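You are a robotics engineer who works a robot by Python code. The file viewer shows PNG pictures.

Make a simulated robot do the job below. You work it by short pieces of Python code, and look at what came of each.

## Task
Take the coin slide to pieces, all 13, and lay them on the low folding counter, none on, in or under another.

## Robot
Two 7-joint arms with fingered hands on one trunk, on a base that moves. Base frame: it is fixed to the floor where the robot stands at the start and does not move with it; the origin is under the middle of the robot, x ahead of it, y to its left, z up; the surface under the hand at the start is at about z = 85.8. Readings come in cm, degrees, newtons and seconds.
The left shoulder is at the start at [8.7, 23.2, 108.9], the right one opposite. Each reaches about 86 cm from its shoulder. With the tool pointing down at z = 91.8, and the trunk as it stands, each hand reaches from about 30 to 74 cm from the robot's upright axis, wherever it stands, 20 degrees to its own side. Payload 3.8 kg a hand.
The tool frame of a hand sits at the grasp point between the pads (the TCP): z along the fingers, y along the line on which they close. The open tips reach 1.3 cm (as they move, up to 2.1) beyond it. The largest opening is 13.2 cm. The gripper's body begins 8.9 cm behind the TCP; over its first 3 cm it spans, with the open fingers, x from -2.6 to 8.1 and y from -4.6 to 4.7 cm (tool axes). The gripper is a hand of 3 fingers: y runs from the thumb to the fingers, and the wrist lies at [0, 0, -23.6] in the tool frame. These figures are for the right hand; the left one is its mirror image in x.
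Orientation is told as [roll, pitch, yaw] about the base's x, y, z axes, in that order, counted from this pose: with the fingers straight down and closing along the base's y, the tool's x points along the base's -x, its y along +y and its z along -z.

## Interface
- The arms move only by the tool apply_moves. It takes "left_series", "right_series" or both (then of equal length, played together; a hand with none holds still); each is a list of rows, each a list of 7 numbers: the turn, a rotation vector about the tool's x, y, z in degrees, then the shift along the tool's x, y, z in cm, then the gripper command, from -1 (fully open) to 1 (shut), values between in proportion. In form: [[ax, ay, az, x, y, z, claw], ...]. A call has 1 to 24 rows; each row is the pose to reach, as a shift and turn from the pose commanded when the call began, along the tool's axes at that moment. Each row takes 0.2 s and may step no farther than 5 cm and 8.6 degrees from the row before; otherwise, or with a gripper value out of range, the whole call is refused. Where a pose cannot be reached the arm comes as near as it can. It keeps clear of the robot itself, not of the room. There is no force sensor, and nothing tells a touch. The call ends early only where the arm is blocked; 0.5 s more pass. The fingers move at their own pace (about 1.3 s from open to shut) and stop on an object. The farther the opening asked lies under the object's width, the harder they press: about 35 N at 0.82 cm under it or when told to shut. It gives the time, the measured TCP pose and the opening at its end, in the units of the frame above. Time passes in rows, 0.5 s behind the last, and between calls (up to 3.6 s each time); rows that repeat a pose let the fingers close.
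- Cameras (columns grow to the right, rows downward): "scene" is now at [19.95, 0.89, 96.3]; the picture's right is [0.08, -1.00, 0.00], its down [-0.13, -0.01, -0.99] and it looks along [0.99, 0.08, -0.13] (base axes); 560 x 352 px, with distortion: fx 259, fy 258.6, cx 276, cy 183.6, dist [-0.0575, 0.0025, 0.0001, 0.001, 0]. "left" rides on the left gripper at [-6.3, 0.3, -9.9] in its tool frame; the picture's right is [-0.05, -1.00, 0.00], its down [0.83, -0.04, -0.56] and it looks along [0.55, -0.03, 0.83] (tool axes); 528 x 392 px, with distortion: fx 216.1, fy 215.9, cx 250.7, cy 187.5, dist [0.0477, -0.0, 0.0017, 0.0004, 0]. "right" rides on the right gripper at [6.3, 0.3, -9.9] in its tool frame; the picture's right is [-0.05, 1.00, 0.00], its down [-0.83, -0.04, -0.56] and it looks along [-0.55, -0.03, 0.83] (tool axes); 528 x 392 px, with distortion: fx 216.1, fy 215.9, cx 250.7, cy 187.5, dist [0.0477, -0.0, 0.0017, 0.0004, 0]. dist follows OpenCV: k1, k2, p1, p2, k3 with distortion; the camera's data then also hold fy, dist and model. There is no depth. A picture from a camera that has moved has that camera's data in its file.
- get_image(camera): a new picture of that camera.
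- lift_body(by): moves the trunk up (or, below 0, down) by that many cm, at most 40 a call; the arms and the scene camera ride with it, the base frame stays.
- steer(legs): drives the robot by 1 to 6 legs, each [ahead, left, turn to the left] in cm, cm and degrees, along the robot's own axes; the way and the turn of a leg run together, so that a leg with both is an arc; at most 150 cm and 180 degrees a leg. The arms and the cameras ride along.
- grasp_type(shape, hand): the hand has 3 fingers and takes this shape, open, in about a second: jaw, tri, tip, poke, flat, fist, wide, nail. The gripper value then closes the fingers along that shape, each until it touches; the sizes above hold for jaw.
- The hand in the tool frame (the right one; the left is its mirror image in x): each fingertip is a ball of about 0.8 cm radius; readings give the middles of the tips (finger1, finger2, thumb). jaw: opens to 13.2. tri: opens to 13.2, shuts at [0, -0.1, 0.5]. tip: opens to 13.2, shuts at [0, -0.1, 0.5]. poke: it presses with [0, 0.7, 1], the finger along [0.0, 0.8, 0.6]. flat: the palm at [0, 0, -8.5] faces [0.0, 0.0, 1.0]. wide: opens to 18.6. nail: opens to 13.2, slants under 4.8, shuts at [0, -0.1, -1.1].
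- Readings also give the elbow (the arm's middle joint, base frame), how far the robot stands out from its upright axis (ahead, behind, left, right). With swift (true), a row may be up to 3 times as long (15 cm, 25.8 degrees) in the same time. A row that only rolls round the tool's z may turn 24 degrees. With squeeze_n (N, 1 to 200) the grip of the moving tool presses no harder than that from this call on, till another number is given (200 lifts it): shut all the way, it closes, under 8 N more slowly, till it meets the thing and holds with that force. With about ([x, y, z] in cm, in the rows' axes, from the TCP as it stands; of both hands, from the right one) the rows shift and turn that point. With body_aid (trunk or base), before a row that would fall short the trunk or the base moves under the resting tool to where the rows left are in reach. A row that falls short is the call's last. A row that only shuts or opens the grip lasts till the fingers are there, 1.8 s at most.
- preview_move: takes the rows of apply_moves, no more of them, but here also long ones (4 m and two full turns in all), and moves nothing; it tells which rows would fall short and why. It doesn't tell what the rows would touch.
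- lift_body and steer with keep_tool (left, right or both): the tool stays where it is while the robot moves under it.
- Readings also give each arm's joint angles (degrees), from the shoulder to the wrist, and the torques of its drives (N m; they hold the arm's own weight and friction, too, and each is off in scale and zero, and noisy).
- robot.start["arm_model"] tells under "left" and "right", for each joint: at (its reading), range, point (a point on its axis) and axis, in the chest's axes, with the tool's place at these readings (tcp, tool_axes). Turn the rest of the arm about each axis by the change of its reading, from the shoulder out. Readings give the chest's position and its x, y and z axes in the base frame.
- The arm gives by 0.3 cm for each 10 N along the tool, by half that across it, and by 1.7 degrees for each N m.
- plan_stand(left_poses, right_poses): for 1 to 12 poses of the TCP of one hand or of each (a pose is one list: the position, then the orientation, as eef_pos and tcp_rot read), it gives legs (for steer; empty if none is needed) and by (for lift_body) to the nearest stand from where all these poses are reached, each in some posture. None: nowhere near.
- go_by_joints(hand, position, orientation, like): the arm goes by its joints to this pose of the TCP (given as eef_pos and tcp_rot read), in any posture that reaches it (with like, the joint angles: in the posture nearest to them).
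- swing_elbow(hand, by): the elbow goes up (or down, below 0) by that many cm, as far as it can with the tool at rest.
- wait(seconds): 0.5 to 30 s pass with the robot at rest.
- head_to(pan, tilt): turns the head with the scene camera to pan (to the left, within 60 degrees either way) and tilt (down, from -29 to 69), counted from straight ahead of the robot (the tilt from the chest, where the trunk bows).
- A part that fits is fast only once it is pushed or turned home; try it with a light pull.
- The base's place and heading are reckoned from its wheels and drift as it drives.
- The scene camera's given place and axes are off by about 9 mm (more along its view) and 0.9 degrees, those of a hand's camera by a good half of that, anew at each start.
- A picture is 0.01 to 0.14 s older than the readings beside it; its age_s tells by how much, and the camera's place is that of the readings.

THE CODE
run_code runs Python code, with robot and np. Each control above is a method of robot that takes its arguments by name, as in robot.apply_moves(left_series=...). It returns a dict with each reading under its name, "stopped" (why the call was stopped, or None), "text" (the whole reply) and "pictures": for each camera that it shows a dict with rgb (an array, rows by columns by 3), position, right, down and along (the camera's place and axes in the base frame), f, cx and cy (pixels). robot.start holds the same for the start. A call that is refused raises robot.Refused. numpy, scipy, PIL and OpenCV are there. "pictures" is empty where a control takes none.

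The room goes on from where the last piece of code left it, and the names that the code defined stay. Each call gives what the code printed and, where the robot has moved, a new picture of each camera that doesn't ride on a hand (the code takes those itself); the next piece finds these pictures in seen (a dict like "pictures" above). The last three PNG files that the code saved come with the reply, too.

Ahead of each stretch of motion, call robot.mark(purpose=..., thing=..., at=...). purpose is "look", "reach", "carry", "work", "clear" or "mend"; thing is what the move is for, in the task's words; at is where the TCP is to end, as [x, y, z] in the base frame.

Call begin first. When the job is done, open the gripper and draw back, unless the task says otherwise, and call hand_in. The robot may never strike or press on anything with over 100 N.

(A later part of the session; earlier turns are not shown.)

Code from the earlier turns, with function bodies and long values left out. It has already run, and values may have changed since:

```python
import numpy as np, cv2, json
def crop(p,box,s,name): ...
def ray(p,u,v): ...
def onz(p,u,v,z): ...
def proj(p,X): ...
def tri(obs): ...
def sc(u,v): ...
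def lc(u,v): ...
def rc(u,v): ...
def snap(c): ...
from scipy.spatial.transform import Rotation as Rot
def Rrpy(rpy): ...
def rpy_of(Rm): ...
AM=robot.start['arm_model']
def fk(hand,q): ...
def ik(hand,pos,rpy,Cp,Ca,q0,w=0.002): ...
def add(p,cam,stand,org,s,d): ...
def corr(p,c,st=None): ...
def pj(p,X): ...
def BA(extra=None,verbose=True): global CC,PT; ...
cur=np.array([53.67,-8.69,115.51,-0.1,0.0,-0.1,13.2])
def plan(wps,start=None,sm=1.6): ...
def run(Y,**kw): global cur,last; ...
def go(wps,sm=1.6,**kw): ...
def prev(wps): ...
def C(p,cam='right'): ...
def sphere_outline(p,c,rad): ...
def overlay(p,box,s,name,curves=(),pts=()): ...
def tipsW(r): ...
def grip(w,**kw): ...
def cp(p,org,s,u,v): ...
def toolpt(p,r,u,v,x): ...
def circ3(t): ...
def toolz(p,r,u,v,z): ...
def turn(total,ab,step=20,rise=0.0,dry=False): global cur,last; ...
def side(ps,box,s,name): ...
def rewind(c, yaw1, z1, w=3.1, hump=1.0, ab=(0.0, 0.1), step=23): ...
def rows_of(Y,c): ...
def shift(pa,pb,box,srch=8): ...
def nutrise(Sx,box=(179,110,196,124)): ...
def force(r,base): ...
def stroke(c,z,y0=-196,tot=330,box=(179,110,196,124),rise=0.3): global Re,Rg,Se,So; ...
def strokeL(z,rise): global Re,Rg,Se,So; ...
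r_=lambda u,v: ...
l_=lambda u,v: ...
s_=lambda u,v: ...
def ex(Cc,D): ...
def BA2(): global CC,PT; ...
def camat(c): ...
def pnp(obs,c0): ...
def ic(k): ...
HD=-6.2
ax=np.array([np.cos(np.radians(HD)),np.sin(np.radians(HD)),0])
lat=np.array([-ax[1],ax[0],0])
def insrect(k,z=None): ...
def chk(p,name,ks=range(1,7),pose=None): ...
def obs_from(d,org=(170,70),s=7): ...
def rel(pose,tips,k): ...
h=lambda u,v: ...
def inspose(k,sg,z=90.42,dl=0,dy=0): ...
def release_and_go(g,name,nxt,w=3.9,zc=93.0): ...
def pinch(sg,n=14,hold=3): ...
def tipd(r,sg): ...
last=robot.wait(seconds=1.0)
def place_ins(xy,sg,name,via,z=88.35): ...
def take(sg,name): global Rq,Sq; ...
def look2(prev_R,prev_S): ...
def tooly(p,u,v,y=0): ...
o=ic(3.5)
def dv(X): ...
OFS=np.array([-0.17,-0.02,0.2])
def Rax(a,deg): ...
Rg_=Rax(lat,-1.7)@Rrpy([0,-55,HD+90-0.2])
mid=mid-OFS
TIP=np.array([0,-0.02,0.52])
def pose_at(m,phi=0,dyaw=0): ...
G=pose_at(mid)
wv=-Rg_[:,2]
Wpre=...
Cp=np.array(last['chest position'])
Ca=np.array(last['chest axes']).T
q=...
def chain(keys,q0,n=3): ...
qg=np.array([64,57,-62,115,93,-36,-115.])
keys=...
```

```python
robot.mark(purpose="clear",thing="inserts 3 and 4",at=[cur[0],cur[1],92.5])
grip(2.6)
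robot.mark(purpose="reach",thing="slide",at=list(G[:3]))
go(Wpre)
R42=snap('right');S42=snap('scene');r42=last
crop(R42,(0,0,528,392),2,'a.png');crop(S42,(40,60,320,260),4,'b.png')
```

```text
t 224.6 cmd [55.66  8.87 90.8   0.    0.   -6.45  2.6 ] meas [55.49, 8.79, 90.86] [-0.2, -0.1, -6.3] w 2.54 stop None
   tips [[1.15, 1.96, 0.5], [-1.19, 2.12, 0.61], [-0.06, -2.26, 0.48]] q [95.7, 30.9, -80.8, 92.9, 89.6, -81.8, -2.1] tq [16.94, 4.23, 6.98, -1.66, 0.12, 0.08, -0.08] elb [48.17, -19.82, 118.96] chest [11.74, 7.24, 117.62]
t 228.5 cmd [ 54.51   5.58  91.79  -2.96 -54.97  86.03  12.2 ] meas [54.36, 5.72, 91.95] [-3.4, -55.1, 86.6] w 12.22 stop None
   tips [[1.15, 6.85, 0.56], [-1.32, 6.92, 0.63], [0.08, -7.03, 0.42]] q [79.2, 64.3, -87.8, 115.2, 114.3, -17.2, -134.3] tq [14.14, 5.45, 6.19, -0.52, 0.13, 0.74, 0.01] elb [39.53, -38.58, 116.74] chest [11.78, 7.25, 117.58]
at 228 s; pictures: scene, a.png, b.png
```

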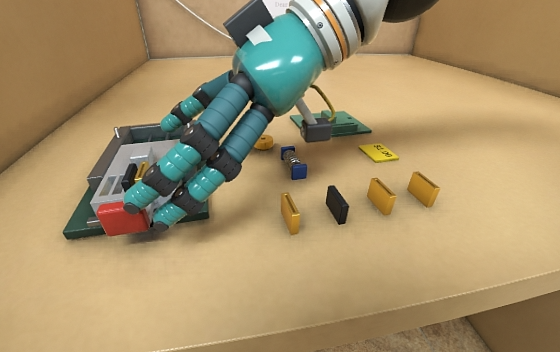

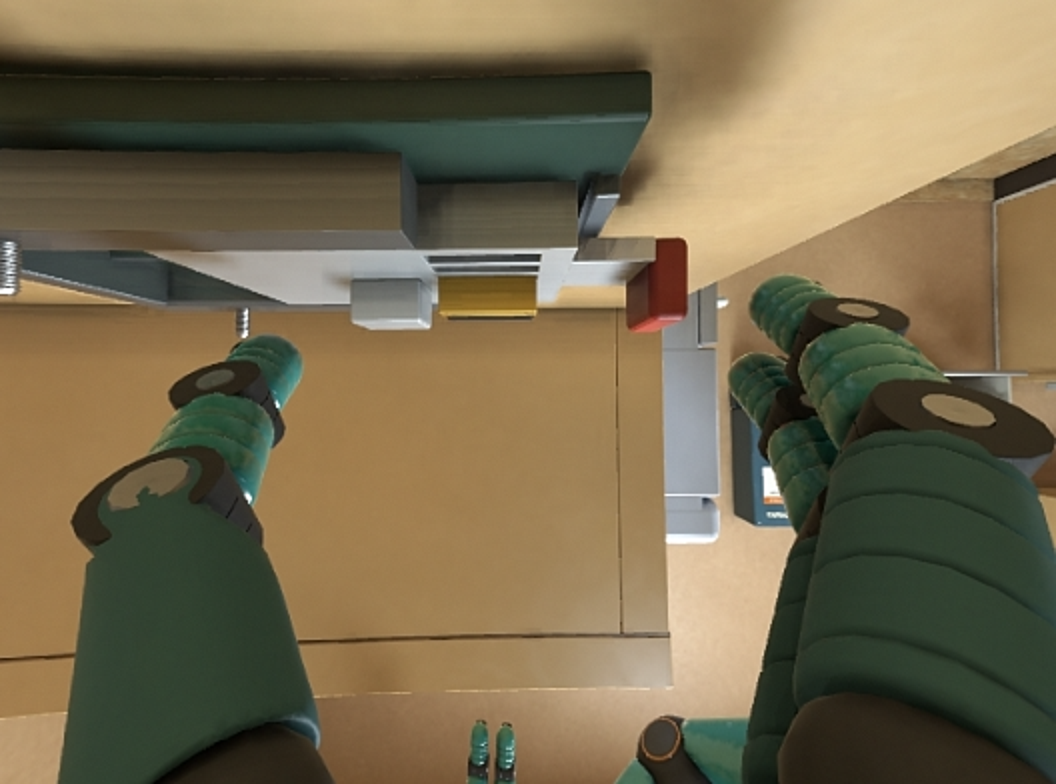

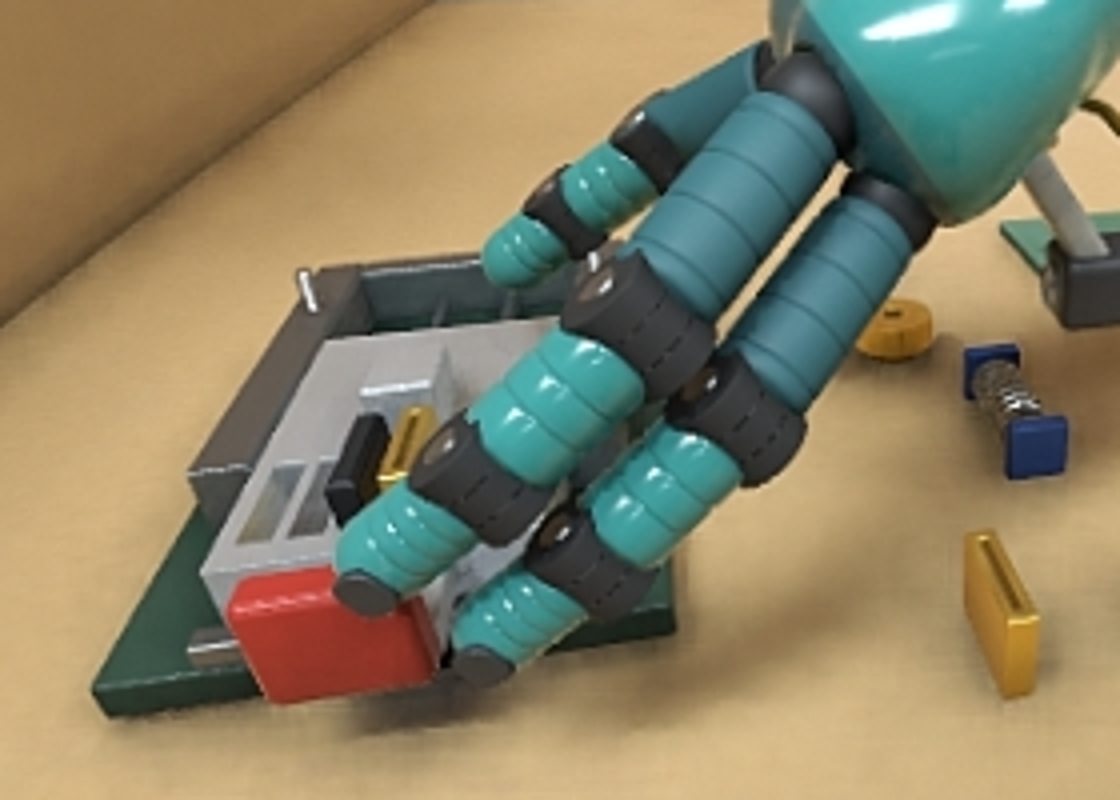

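```python
q=camat(np.r_[cur[:3]+OFS,cur[3:6]]);q['rgb']=R42['rgb']
def mp(a,l,z): X=o+a*ax+l*lat;X[2]=z;return X
hb=[mp(-5.9,-1.55,88.25),mp(-5.9,-1.55,90.75),mp(-4.82,-1.55,90.75),mp(-4.82,-1.55,88.25)]
bb=[mp(2.5,-.93,89),mp(2.5,-.93,90.43),mp(4.88,-.93,90.43),mp(4.88,-.93,89)]
overlay(q,(160,20,360,180),7,'a.png',[pj(q,np.array(hb)),pj(q,np.array(bb))],pts=pj(q,np.array([PT['bFR'],PT['rR'],mp(-2.29,-3.63,89),mp(-2.22,3.57,89),mp(9.3,3.61,89)])))
```

```text
at 228 s; pictures: a.png
```

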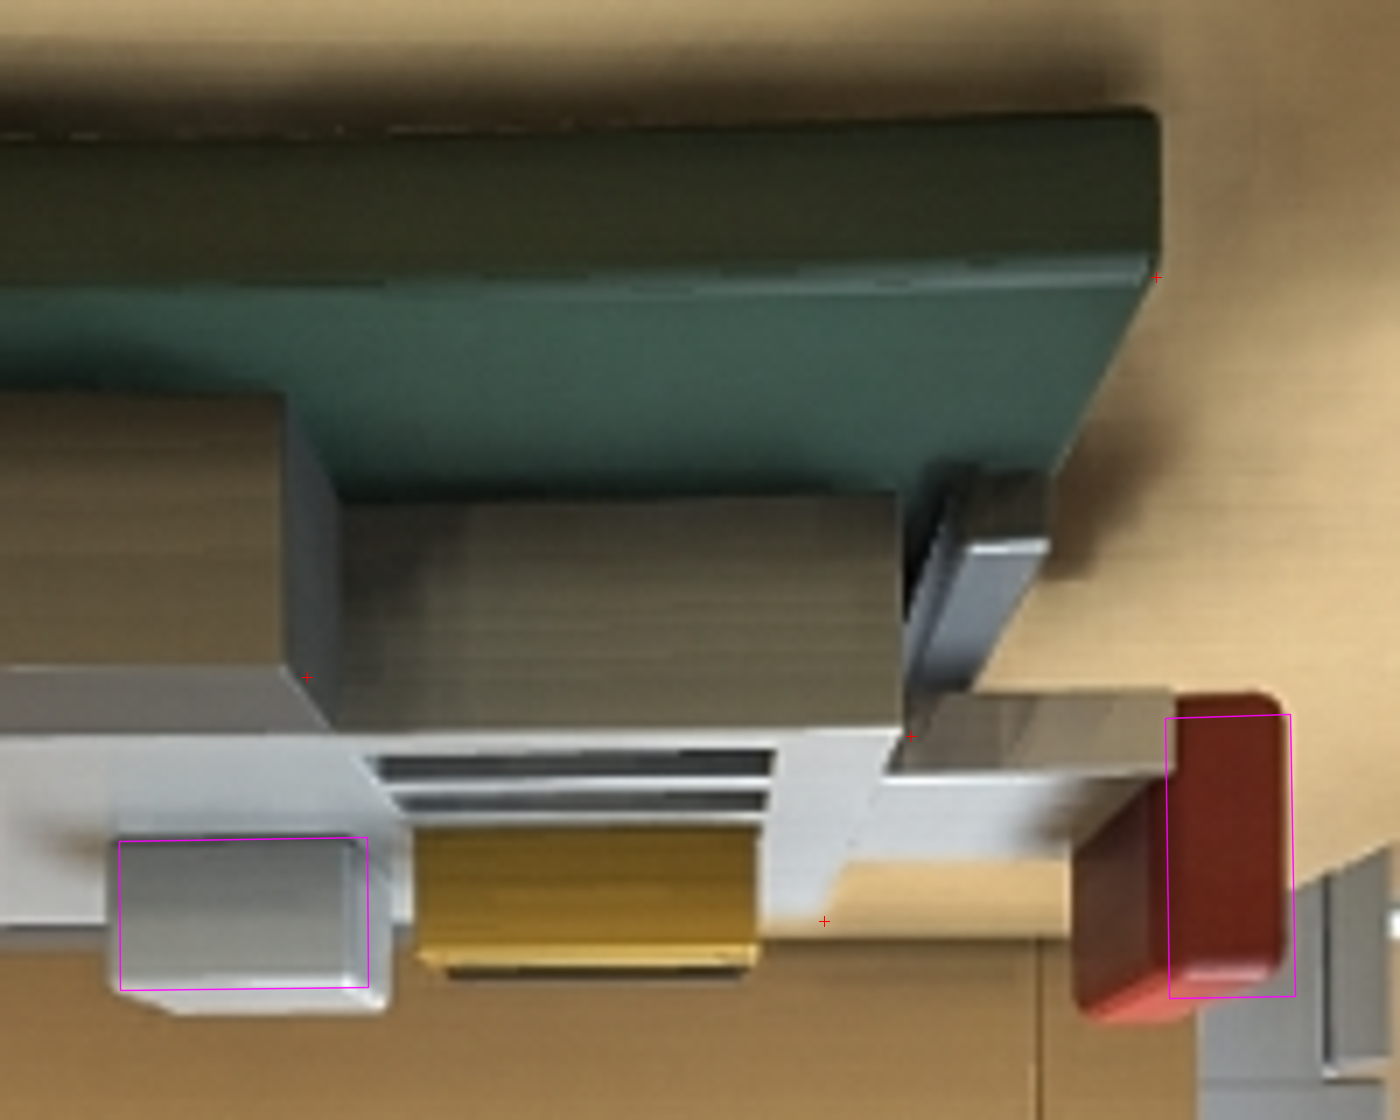

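```python
Rg_=Rax(lat,-2.2)@Rrpy([0,-55,HD+90-0.4]);TIP=np.array([0,-0.02,0.53])
mid=o+ax*(-0.42)+lat*(-0.02);mid[2]=89.6;mid=mid-OFS
G=pose_at(mid);print(G)
go([(*G,12.2,1.1)],sm=1.2)
R43=snap('right');S43=snap('scene');r43=last
crop(R43,(90,60,450,260),4,'a.png');crop(S43,(60,100,240,260),6,'b.png')
```

```text
[ 54.97   8.44  89.7   -3.83 -54.96  86.54]
t 230.0 cmd [ 54.97   8.44  89.7   -3.83 -54.96  86.54  12.2 ] meas [54.78, 8.5, 89.83] [-3.4, -55.0, 86.6] w 12.22 stop None
   tips [[1.15, 6.85, 0.56], [-1.32, 6.92, 0.63], [0.08, -7.03, 0.42]] q [81.0, 58.2, -91.8, 111.7, 109.2, -13.4, -129.0] tq [15.24, 5.38, 6.6, -0.37, 0.17, 0.68, 0.0] elb [42.03, -35.85, 115.74] chest [11.78, 7.23, 117.58]
at 230 s; pictures: scene, a.png, b.png
```

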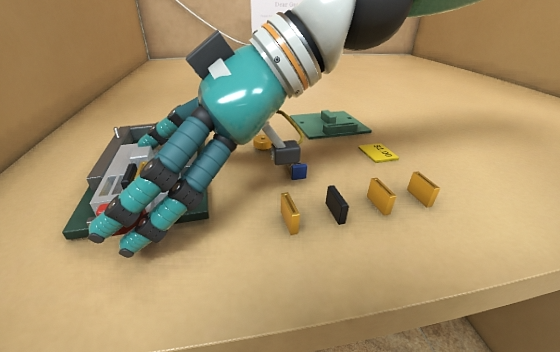

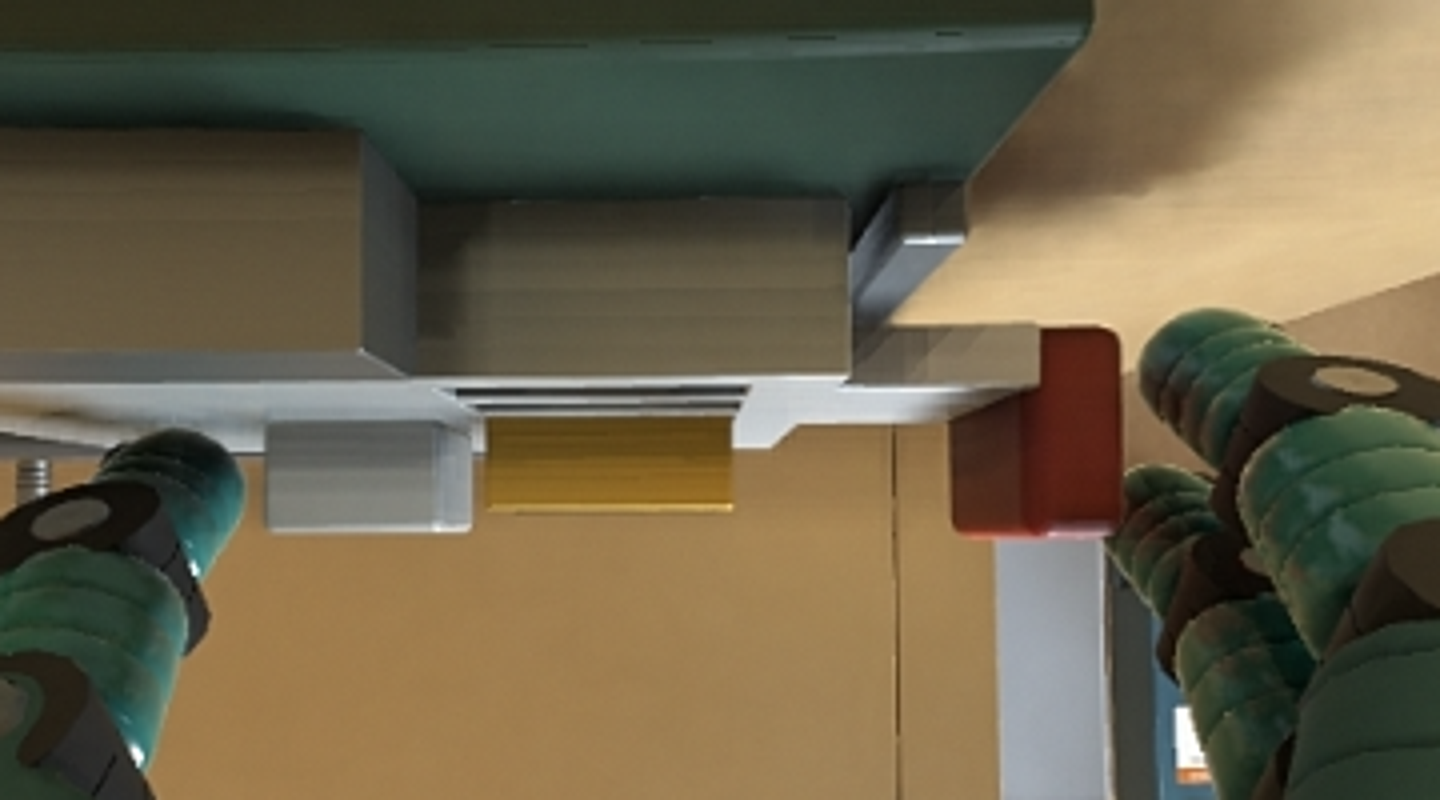

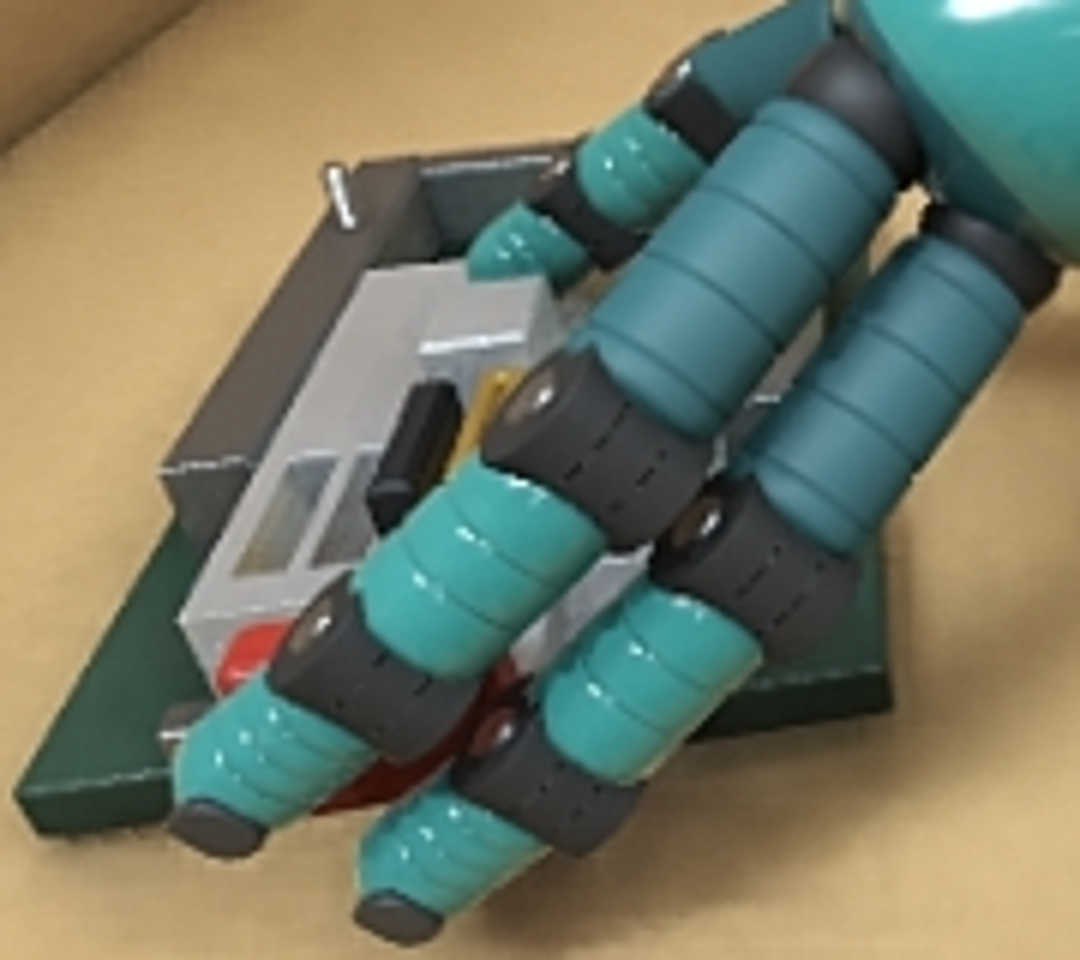

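```python
import inspect
print(cur, mid, G, ax, lat)
from PIL import Image
ps=snap('scene'); pr=snap('right')
Image.fromarray(ps['rgb']).resize((1120,704),Image.LANCZOS).save('S44.png')
Image.fromarray(pr['rgb']).resize((1056,784),Image.LANCZOS).save('R44.png')
print(last['text'])
```

```text
[ 54.97   8.44  89.7   -3.83 -54.96  86.54  12.2 ] [55.05  8.87 89.4 ] [ 54.97   8.44  89.7   -3.83 -54.96  86.54] [ 0.99 -0.11  0.  ] [0.11 0.99 0.  ]
time_s: 230.0
left_eef_pos: [59.83, 25.84, 123.38]
left_tcp_rot: [-0.2, -0.1, -0.1]
left_grip_width: 13.2
left_shape: jaw
left_fingertips: [[-1.23, 7.41, 0.58], [1.22, 7.36, 0.52], [0.05, -7.54, 0.35]]
left_joint angles: [115.9, 58.1, -64.2, 78.3, -70.0, 115.2, -37.4]
left_joint torques: [13.49, 3.62, 6.5, -2.88, 0.02, 0.3, 0.0]
left_elbow: [41.34, 45.38, 133.42]
right_eef_pos: [54.78, 8.5, 89.83]
right_tcp_rot: [-3.4, -55.0, 86.6]
right_grip_width: 12.22
right_shape: tip
right_fingertips: [[1.15, 6.85, 0.56], [-1.32, 6.92, 0.63], [0.08, -7.03, 0.42]]
right_joint angles: [81.0, 58.2, -91.8, 111.7, 109.2, -13.4, -129.0]
right_joint torques: [15.24, 5.38, 6.6, -0.37, 0.17, 0.68, 0.0]
right_elbow: [42.03, -35.85, 115.74]
right joints allow a turn about the tool's z of: [350.0, -50.0]
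trunk travel left (down, up): [-47.3, 0.8]
robot x, y, heading: [12.56, 7.25, 0.1]
stands out: [55.9, 28.0, 45.1, 50.4]
chest position: [11.78, 7.23, 117.58]
chest axes: [[0.9862, 0.001, -0.1654], [-0.001, 1.0, 0.0], [0.1654, 0.0001, 0.9862]]
head pan, tilt: [-20.1, 35.1]
at 230 s; pictures: S44.png, R44.png
```

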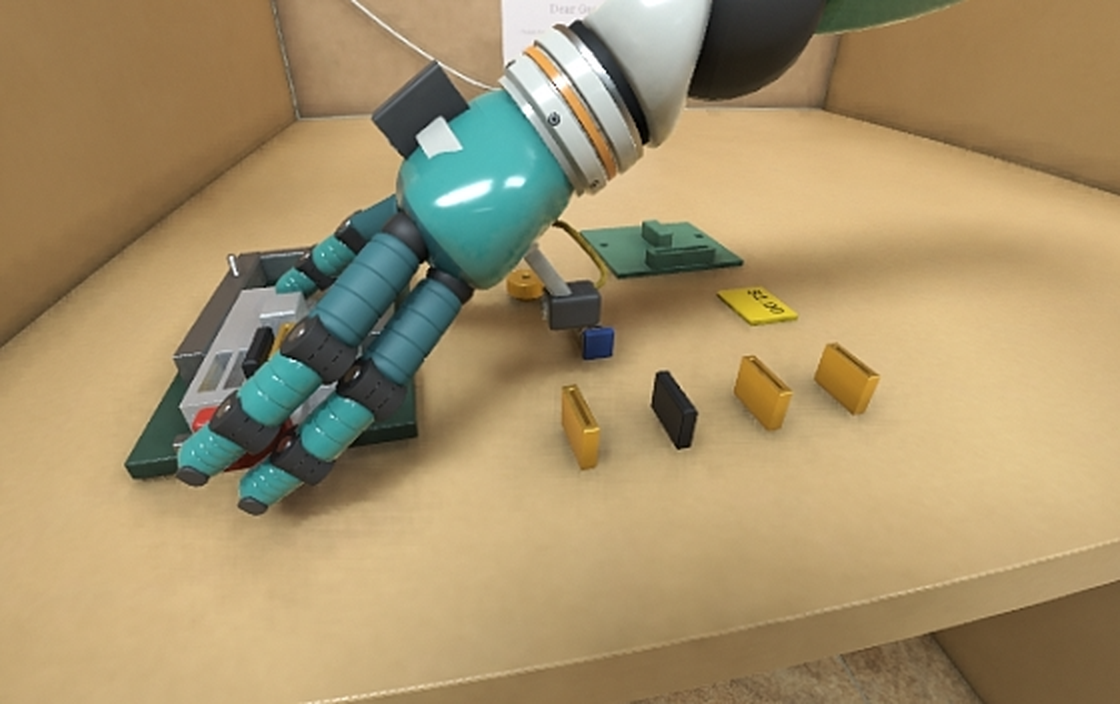

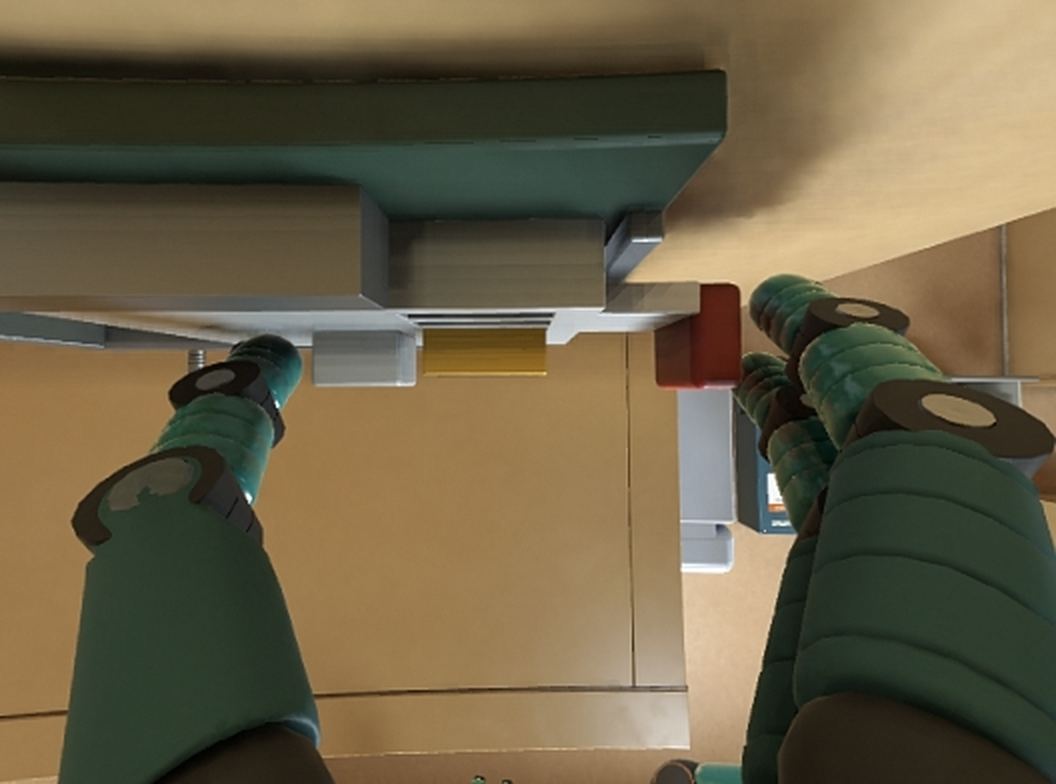

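```python
robot.mark(purpose='reach',thing='slide',at=[float(v) for v in cur[:3]])
base_t=np.array(last['right_joint torques'])
r=grip(0,squeeze_n=22)
print(r['right_fingertips'], r['right_grip_width'], force(r,base_t))
ps=snap('scene'); pr=snap('right')
crop(ps,(40,100,240,280),5,'S45.png')
Image.fromarray(pr['rgb']).resize((1056,784),Image.LANCZOS).save('R45.png')
```

```text
t 231.3 cmd [ 54.97   8.44  89.7   -3.83 -54.96  86.54   0.  ] meas [54.76, 8.5, 89.88] [-3.5, -54.9, 86.6] w 10.65 stop None
   tips [[1.18, 5.98, 0.59], [-1.16, 5.89, 0.62], [-0.02, -6.04, 0.49]] q [81.1, 58.2, -91.8, 111.7, 109.1, -13.4, -128.9] tq [15.12, 5.55, 6.41, -0.44, 0.13, 0.73, -0.02] elb [42.03, -35.85, 115.74] chest [11.77, 7.24, 117.58]
[[1.18, 5.98, 0.59], [-1.16, 5.89, 0.62], [-0.02, -6.04, 0.49]] 10.65 [ 0.42  0.06 -0.43]
at 231 s; pictures: scene, S45.png, R45.png
```

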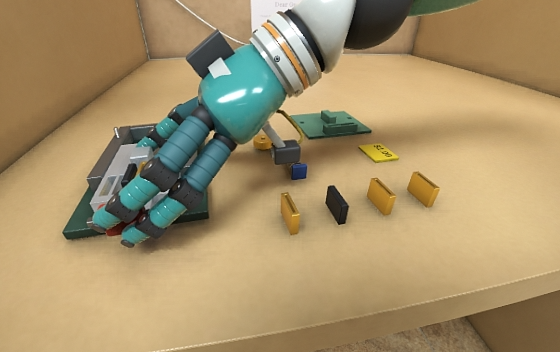

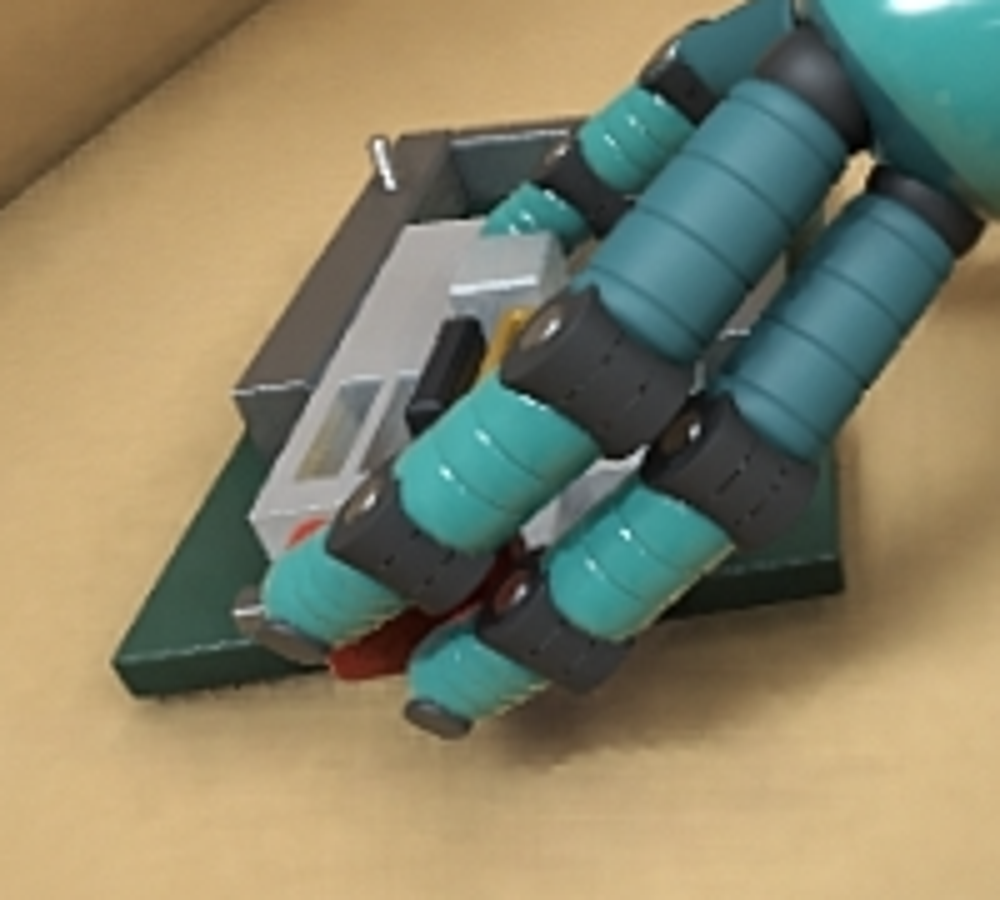

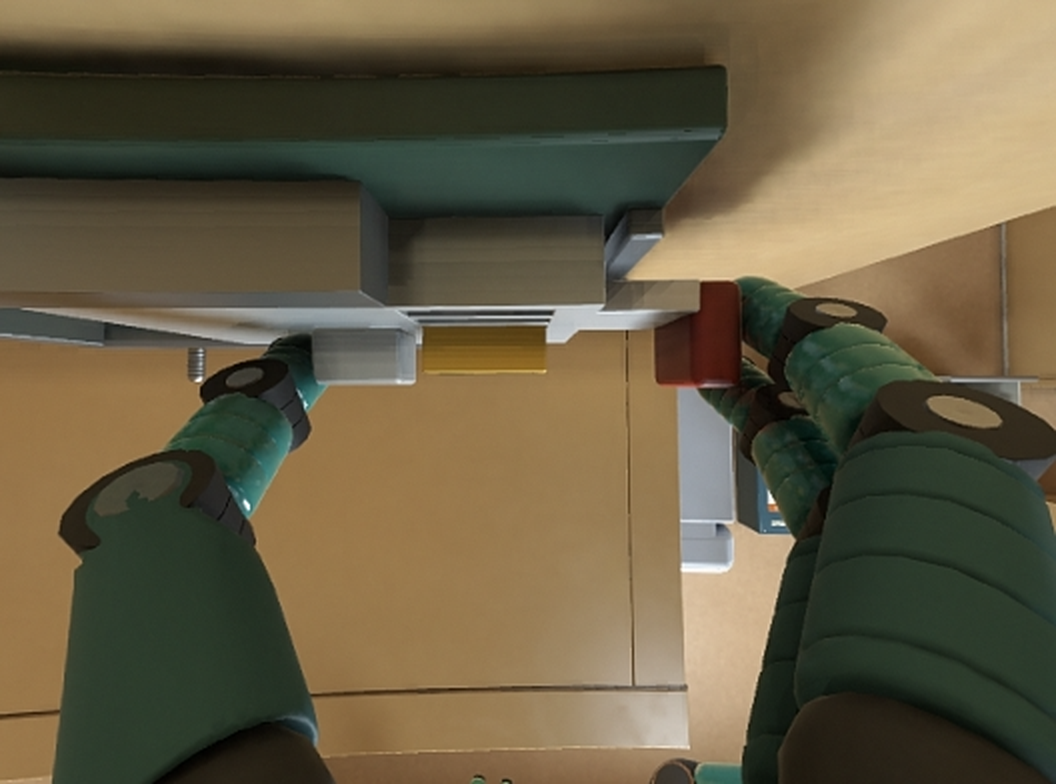

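```python
P1=pose_at(mid+[0,0,5])
robot.mark(purpose='carry',thing='slide',at=[float(v) for v in P1[:3]])
P0=pose_at(mid+[0,0,1.6])
r=go([tuple(P0)+(0,0.5),tuple(P1)+(0,1.0)])
print(force(r,base_t))
ps=snap('scene'); pr=snap('right')
crop(ps,(20,40,260,260),4,'S46.png')
Image.fromarray(pr['rgb']).resize((1056,784),Image.LANCZOS).save('R46.png')
```

```text
t 233.5 cmd [ 54.97   8.44  94.7   -3.83 -54.96  86.54   0.  ] meas [54.8, 8.41, 94.82] [-3.7, -54.8, 86.7] w 10.35 stop None
   tips [[1.26, 5.98, 0.52], [-1.16, 5.89, 0.62], [-0.02, -6.04, 0.49]] q [87.8, 61.5, -92.3, 115.5, 111.2, -15.2, -124.6] tq [16.38, 4.88, 8.58, -0.89, 0.16, 1.42, -0.13] elb [41.6, -36.04, 119.75] chest [11.72, 7.24, 117.66]
[1.79 2.59 1.95]
at 234 s; pictures: scene, S46.png, R46.png
```

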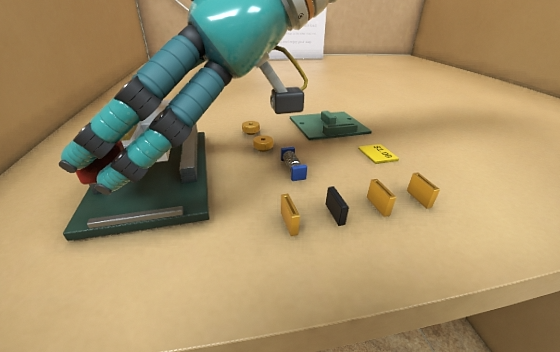

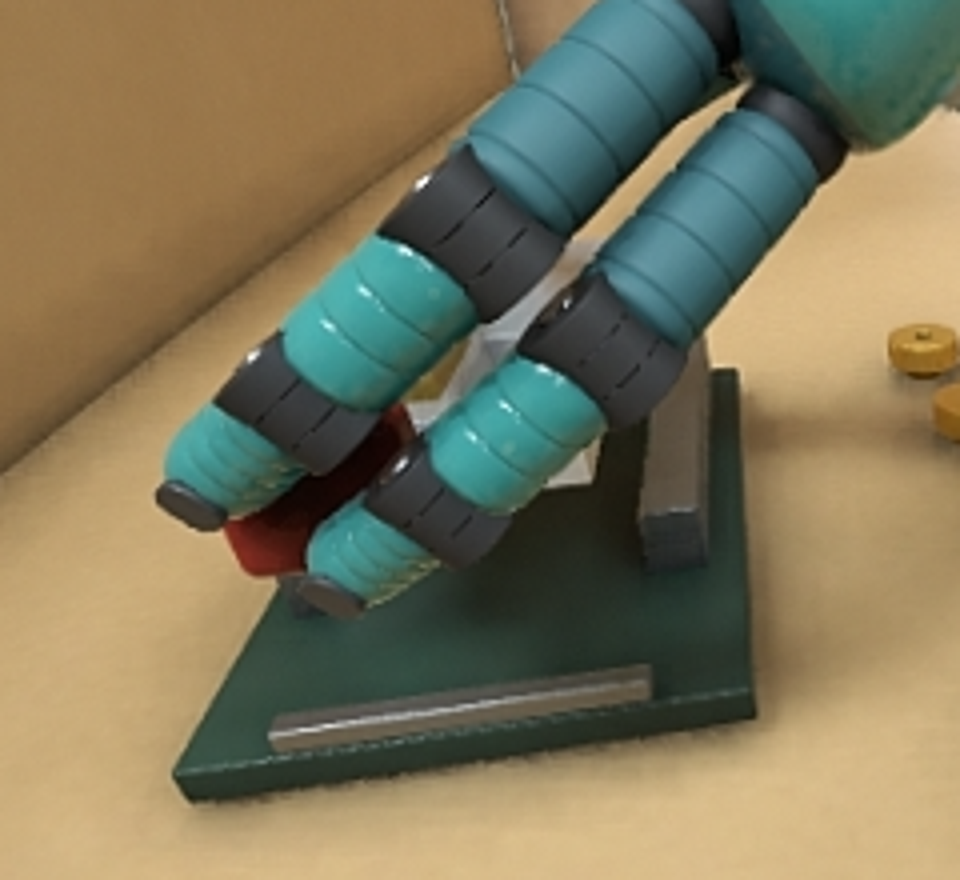

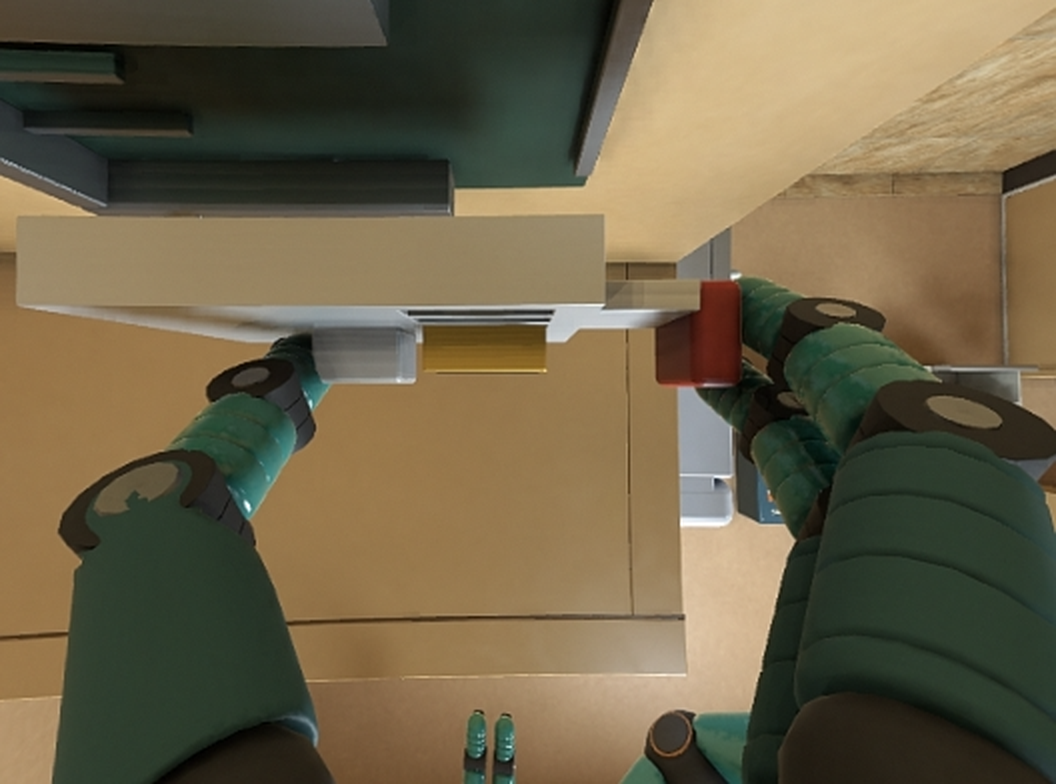

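```python
robot.mark(purpose='look',thing='free place on the counter for the last two inserts',at=[float(v) for v in cur[:3]])
r=robot.head_to(pan=-55,tilt=28); 
print(r['text'][-700:])
ps=snap('scene')
Image.fromarray(ps['rgb']).resize((1120,704),Image.LANCZOS).save('S47.png')
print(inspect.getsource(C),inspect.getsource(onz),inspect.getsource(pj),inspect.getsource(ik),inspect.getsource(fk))
```

```text
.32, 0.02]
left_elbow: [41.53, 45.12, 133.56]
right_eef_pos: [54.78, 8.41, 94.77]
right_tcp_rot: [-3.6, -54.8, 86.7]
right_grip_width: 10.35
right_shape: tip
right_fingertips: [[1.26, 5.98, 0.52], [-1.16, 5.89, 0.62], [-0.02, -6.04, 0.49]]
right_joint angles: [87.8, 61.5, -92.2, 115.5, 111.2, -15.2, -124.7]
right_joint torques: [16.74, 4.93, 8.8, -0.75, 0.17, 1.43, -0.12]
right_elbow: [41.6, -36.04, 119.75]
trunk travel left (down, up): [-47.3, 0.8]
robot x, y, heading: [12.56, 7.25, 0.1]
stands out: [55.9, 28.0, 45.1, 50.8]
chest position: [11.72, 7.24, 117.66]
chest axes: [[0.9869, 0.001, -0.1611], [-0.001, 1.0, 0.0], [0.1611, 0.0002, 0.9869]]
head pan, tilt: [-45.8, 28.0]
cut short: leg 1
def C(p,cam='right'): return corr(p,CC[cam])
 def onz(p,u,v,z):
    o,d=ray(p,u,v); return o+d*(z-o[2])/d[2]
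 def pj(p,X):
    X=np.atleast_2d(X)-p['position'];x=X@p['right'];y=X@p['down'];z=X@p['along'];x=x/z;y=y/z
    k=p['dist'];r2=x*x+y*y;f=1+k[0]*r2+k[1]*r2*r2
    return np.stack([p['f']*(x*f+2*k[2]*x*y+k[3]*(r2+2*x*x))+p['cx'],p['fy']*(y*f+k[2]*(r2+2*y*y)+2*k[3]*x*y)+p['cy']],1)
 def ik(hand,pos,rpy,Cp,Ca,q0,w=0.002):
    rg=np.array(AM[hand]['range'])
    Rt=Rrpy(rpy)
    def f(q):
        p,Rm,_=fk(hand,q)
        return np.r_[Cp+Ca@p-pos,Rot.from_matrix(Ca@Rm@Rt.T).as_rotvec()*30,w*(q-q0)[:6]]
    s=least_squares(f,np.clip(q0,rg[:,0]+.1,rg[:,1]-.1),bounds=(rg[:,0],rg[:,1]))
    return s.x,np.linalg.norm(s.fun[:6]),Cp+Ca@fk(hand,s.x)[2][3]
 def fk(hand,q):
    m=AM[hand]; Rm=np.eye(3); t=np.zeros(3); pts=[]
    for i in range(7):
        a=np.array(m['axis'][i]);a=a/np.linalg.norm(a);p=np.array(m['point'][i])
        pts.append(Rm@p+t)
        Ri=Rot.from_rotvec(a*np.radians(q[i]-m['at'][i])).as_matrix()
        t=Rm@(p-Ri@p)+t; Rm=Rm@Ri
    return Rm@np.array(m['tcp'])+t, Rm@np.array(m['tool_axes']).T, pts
at 235 s; pictures: scene, S47.png
```

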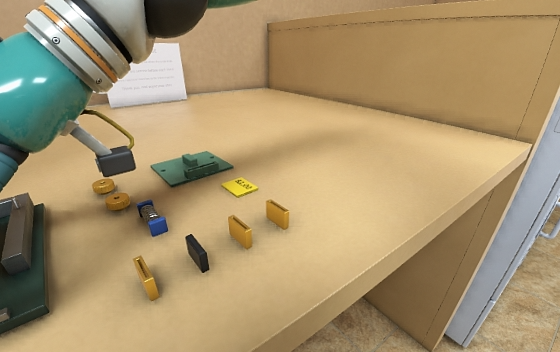

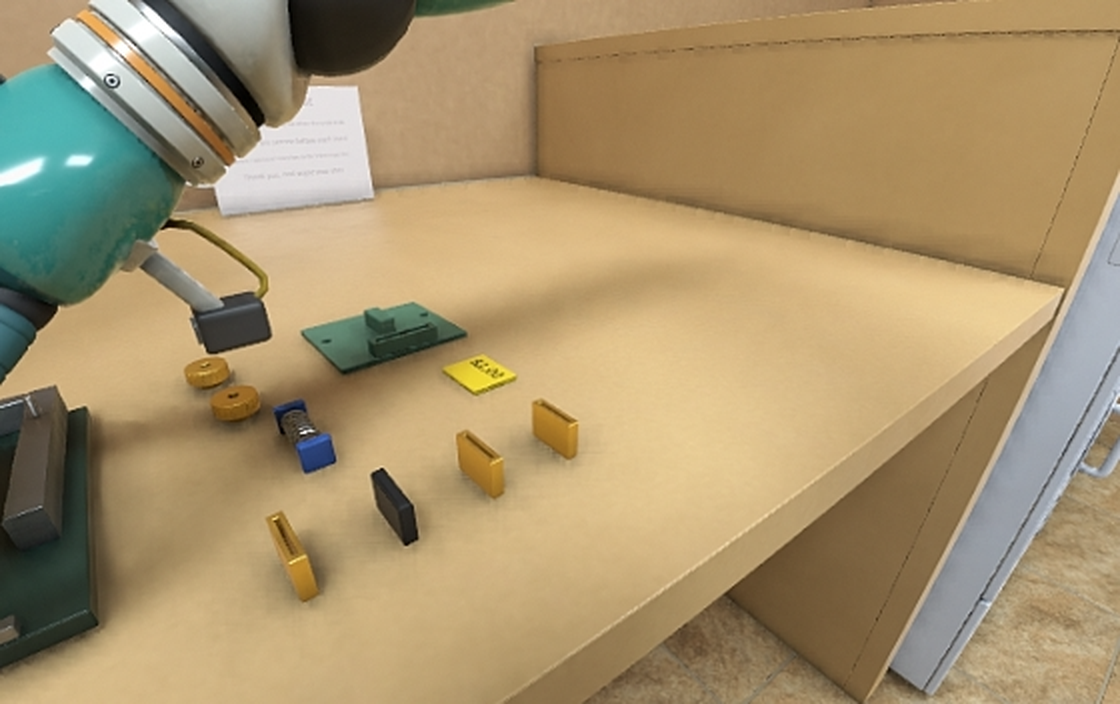

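```python
print(r['stopped']); print(r['text'][:300])
pc=C(ps,'scene')
for uv in [(268,88),(400,113),(517,137),(530,143)]:
    print(uv, onz(pc,*uv,85.85).round(1))
print(pc['position'])
wps=[tuple(pose_at([53,-15,96],30,0))+(0,3.0,5),tuple(pose_at([51,-40,94],60,3))+(0,3.0,5),tuple(pose_at([50,-48,91],90,12))+(0,2.0,5)]
Y=plan(wps); print(len(Y))
print(robot.preview_move(right_series=rows_of(Y,cur))['text'][:400])
q=np.array(last['right_joint angles']);Cp=np.array(last['chest position']);Ca=np.array(last['chest axes']).T
Y2=np.r_[Y,plan([tuple(pose_at([50,-48,89.5],110,15))+(0,1,4),tuple(pose_at([50,-48,88.9],130,15))+(0,1,4),tuple(pose_at([50,-48,88.9],140,15))+(0,1,4)],start=Y[-1])]
for y in Y2[::2]:
    q,e,el=ik('right',y[:3],y[3:6],Cp,Ca,q)
    Rm=Rrpy(y[3:6])
    print(y[:6].round(1),q.round(0),round(e,2),'elb',el.round(0),'wr',(y[:3]+Rm@[0,0,-23.6]).round(1),'cam',(y[:3]+Rm@[8.3,0,-12.6]).round(1),'fin',(y[:3]+Rm@[-4.9,0,-10.4]).round(1))
print(AM['right']['range'])
```

```text
None
time_s: 234.8
left_eef_pos: [59.86, 25.85, 123.37]
left_tcp_rot: [-0.2, -0.1, -0.1]
left_grip_width: 13.2
left_shape: jaw
left_fingertips: [[-1.23, 7.41, 0.58], [1.22, 7.36, 0.52], [0.05, -7.54, 0.35]]
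left_joint angles: [115.5, 57.9, -64.3, 78.2, -70.1, 115.1, -37.6]
left_joint torques: [13.42, 3.6
(268, 88) [ 133.4 -101.8   85.8]
(400, 113) [ 59.7 -90.3  85.8]
(517, 137) [ 28.1 -86.2  85.8]
(530, 143) [ 25.3 -82.5  85.8]
[ 30.33  -0.33 103.95]
25
Traceback (most recent call last):
  File "code81", line 8, in <module>
    print(robot.preview_move(right_series=rows_of(Y,cur))['text'][:400])
          ~~~~~~~~~~~~~~~~~~^^^^^^^^^^^^^^^^^^^^^^^^^^^^^
Refused: the rows must be a list of 1 to 24 entries
at 235 s; pictures: none, as the robot has not moved
```

```python
print(robot.preview_move(right_series=rows_of(Y[::-2][::-1],cur))['text'][:400])
q=np.array(last['right_joint angles']);Cp=np.array(last['chest position']);Ca=np.array(last['chest axes']).T
Y2=np.r_[Y,plan([tuple(pose_at([50,-48,89.5],110,15))+(0,1,4),tuple(pose_at([50,-48,88.9],130,15))+(0,1,4),tuple(pose_at([50,-48,88.9],140,15))+(0,1,4)],start=Y[-1])]
for y in Y2[::2]:
    q,e,el=ik('right',y[:3],y[3:6],Cp,Ca,q)
    Rm=Rrpy(y[3:6])
    print(y[:6].round(1),q.round(0),round(e,2),'elb',el.round(0),'wr',(y[:3]+Rm@[0,0,-23.6]).round(1),'cam',(y[:3]+Rm@[8.3,0,-12.6]).round(1),'fin',(y[:3]+Rm@[-4.9,0,-10.4]).round(1))
print(AM['right']['range'])
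print(TIP)
```

```text
every row is in reach
right fingertips at the last pose, as now bent (base frame): [[44.1, -49.8, 91.6], [44.0, -47.9, 90.2], [55.9, -47.1, 91.0]]
[ 54.9   7.5  94.8  -3.8 -53.8  86.5] [  88.   63.  -93.  116.  111.  -16. -124.] 0.0 elb [ 41. -37. 120.] wr [ 52.2 -11.3 108.7] cam [53.1 -7.4 95.5] fin [ 53.9   2.1 104.9]
[ 54.4   2.1  95.2  -3.4 -47.   86.3] [  91.   70.  -93.  119.  113.  -24. -127.] 0.0 elb [ 39. -39. 123.] wr [ 51.9 -15.  111.3] cam [ 52.7 -12.6  97.7] fin [ 53.5  -2.1 105.8]
[ 53.9  -3.6  95.6  -3.1 -39.7  86. ] [  93.   77.  -94.  120.  115.  -33. -129.] 0.0 elb [ 36. -41. 125.] wr [ 51.6 -18.5 113.7] cam [ 52.3 -17.9 100. ] fin [ 53.2  -6.4 106.7]
[ 53.4  -9.3  96.   -2.7 -32.4  85.8] [  96.   84.  -96.  121.  115.  -41. -132.] 0.0 elb [ 33. -43. 126.] wr [ 51.4 -21.9 115.9] cam [ 51.8 -23.  102.2] fin [ 52.9 -10.7 107.4]
[ 53.  -15.1  96.4  -2.3 -25.2  85.6] [  98.   89.  -97.  120.  114.  -50. -135.] 0.0 elb [ 30. -44. 127.] wr [ 51.2 -25.  117.7] cam [ 51.5 -27.8 104.2] fin [ 52.5 -15.  107.9]
[ 52.5 -20.8  96.   -2.1 -18.2  86.2] [  99.   93.  -98.  118.  112.  -57. -139.] 0.0 elb [ 28. -45. 128.] wr [ 51.1 -28.1 118.4] cam [ 51.2 -32.5 105.4] fin [ 52.2 -19.4 107.4]
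[ 52.  -26.5  95.6  -1.9 -11.3  86.8] [  99.   96. -100.  116.  108.  -63. -143.] 0.0 elb [ 27. -46. 128.] wr [ 51.  -31.1 118.7] cam [ 51.  -37.1 106.3] fin [ 51.8 -23.7 106.7]
[ 51.6 -32.2  95.1  -1.7  -4.3  87.5] [  99.   99. -101.  114.  103.  -67. -147.] 0.0 elb [ 25. -46. 128.] wr [ 50.8 -34.  118.7] cam [ 50.8 -41.4 107.1] fin [ 51.4 -28.1 105.9]
[ 51.1 -38.   94.7  -1.5   2.6  88.2] [  99.  101. -102.  111.   98.  -70. -151.] 0.0 elb [ 24. -47. 128.] wr [ 50.5 -36.9 118.2] cam [ 50.5 -45.7 107.6] fin [ 51.  -32.6 104.8]
[ 50.8 -41.5  93.9  -1.3  11.   90.3] [  98.  101. -104.  111.   89.  -72. -151.] 0.0 elb [ 24. -47. 128.] wr [ 50.2 -37.  117.1] cam [ 50.5 -47.2 107.9] fin [ 50.5 -34.7 103.2]
[ 50.4 -43.9  93.   -1.   20.3  93.1] [  97.  100. -105.  114.   79.  -74. -147.] 0.0 elb [ 25. -47. 127.] wr [ 49.6 -35.8 115.1] cam [ 50.4 -47.3 107.6] fin [ 49.8 -35.7 101. ]
[ 50.1 -46.3  92.   -0.7  29.5  96. ] [  95.   99. -108.  116.   68.  -76. -143.] 0.0 elb [ 25. -47. 127.] wr [ 48.6 -34.8 112.5] cam [ 50.1 -47.3 107.1] fin [ 49.  -37.   98.6]
[ 49.9 -47.7  91.4  -0.5  35.   97.7] [  94.   98. -109.  117.   61.  -78. -140.] 0.0 elb [ 26. -46. 126.] wr [ 47.9 -34.3 110.8] cam [ 49.8 -47.3 106.5] fin [ 48.5 -37.8  97.1]
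[ 49.9 -47.7  91.1  -0.2  39.6  98.6] [  93.   95. -111.  118.   56.  -81. -136.] 0.0 elb [ 27. -46. 126.] wr [ 47.6 -32.8 109.3] cam [ 49.6 -46.1 106.1] fin [ 48.3 -37.4  96. ]
[ 49.9 -47.6  90.4   0.2  47.2 100.1] [  91.   91. -113.  120.   49.  -86. -129.] 0.0 elb [ 29. -46. 125.] wr [ 47.  -30.6 106.5] cam [ 49.3 -44.1 105.1] fin [ 48.  -36.8  93.9]
[ 49.9 -47.6  89.8   0.7  54.8 101.5] [  90.   86. -116.  120.   43.  -92. -123.] 0.0 elb [ 31. -45. 124.] wr [ 46.4 -28.6 103.4] cam [ 49.  -42.1 103.9] fin [ 47.8 -36.5  91.8]
[ 49.9 -47.5  89.5   2.   62.5 102.8] [  88.   80. -119.  119.   39.  -99. -118.] 0.0 elb [ 34. -43. 122.] wr [ 46.1 -27.  100.4] cam [ 48.7 -40.3 102.7] fin [ 47.7 -36.3  90. ]
[ 49.9 -47.5  89.2   3.4  70.2 104.1] [  86.   74. -122.  116.   37. -105. -113.] 0.0 elb [ 36. -42. 120.] wr [ 45.9 -25.7  97.2] cam [ 48.4 -38.6 101.3] fin [ 47.7 -36.3  88.1]
[ 49.9 -47.5  89.    7.3  77.5 107.8] [  84.   69. -124.  112.   36. -111. -109.] 0.0 elb [ 38. -40. 119.] wr [ 45.7 -24.8  94.1] cam [ 48.2 -37.1  99.8] fin [ 47.7 -36.5  86.5]
[ 49.9 -47.5  89.   14.6  83.7 115.1] [  82.   64. -126.  109.   36. -115. -107.] 0.0 elb [ 39. -39. 117.] wr [ 45.7 -24.4  91.5] cam [ 48.  -36.   98.5] fin [ 47.8 -36.8  85.2]
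[[-66.0, 170.0], [-23.0, 147.0], [-147.0, 147.0], [2.0, 144.0], [-164.0, 164.0], [-115.0, 115.0], [-172.0, 172.0]]
[ 0.   -0.02  0.53]
at 235 s; pictures: scene
```

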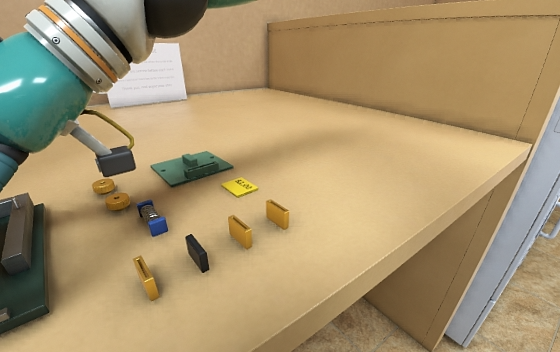

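```python
PE=pose_at([50,-51,90.8],90,12)
q=np.array(last['right_joint angles'])
for y in [pose_at([51,-42,94],60,3),PE,pose_at([50,-51,89.5],110,15),pose_at([50,-51,88.9],130,15),pose_at([50,-51,89.2],136,15)]:
    q,e,el=ik('right',y[:3],y[3:6],Cp,Ca,q); print(q.round(0),round(e,2))
robot.mark(purpose='carry',thing='slide with the last two inserts',at=[float(v) for v in PE[:3]])
wps=[tuple(pose_at([53,-15,96],30,0))+(0,3.3,5),tuple(pose_at([51,-42,94],60,3))+(0,3.3,5),tuple(PE)+(0,2.0,5)]
Y=plan(wps); print(len(Y))
r=run(Y)
ps=snap('scene'); pr=snap('right')
Image.fromarray(ps['rgb']).resize((1120,704),Image.LANCZOS).save('S48.png')
Image.fromarray(pr['rgb']).resize((1056,784),Image.LANCZOS).save('R48.png')
```

```text
[  92.  103.  -97.  107.   96.  -71. -156.] 0.0
[  87.  100. -103.  114.   60.  -75. -145.] 0.0
[  83.   90. -110.  118.   39.  -89. -128.] 0.0
[  80.   76. -118.  112.   31. -107. -116.] 0.0
[  79.   72. -119.  109.   29. -111. -113.] 0.0
24
t 240.1 cmd [ 49.93 -50.7   91.23  -0.49  35.    97.72   0.  ] meas [49.91, -50.66, 91.13] [-0.8, 34.5, 97.8] w 10.34 stop None
   tips [[1.26, 5.98, 0.52], [-1.16, 5.89, 0.62], [-0.02, -6.04, 0.49]] q [86.9, 99.6, -104.1, 113.2, 60.1, -74.1, -145.2] tq [10.59, 6.12, 7.06, -2.87, -0.98, -0.37, 0.05] elb [24.01, -46.74, 125.97] chest [11.44, 7.18, 117.82]
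at 240 s; pictures: scene, S48.png, R48.png
```

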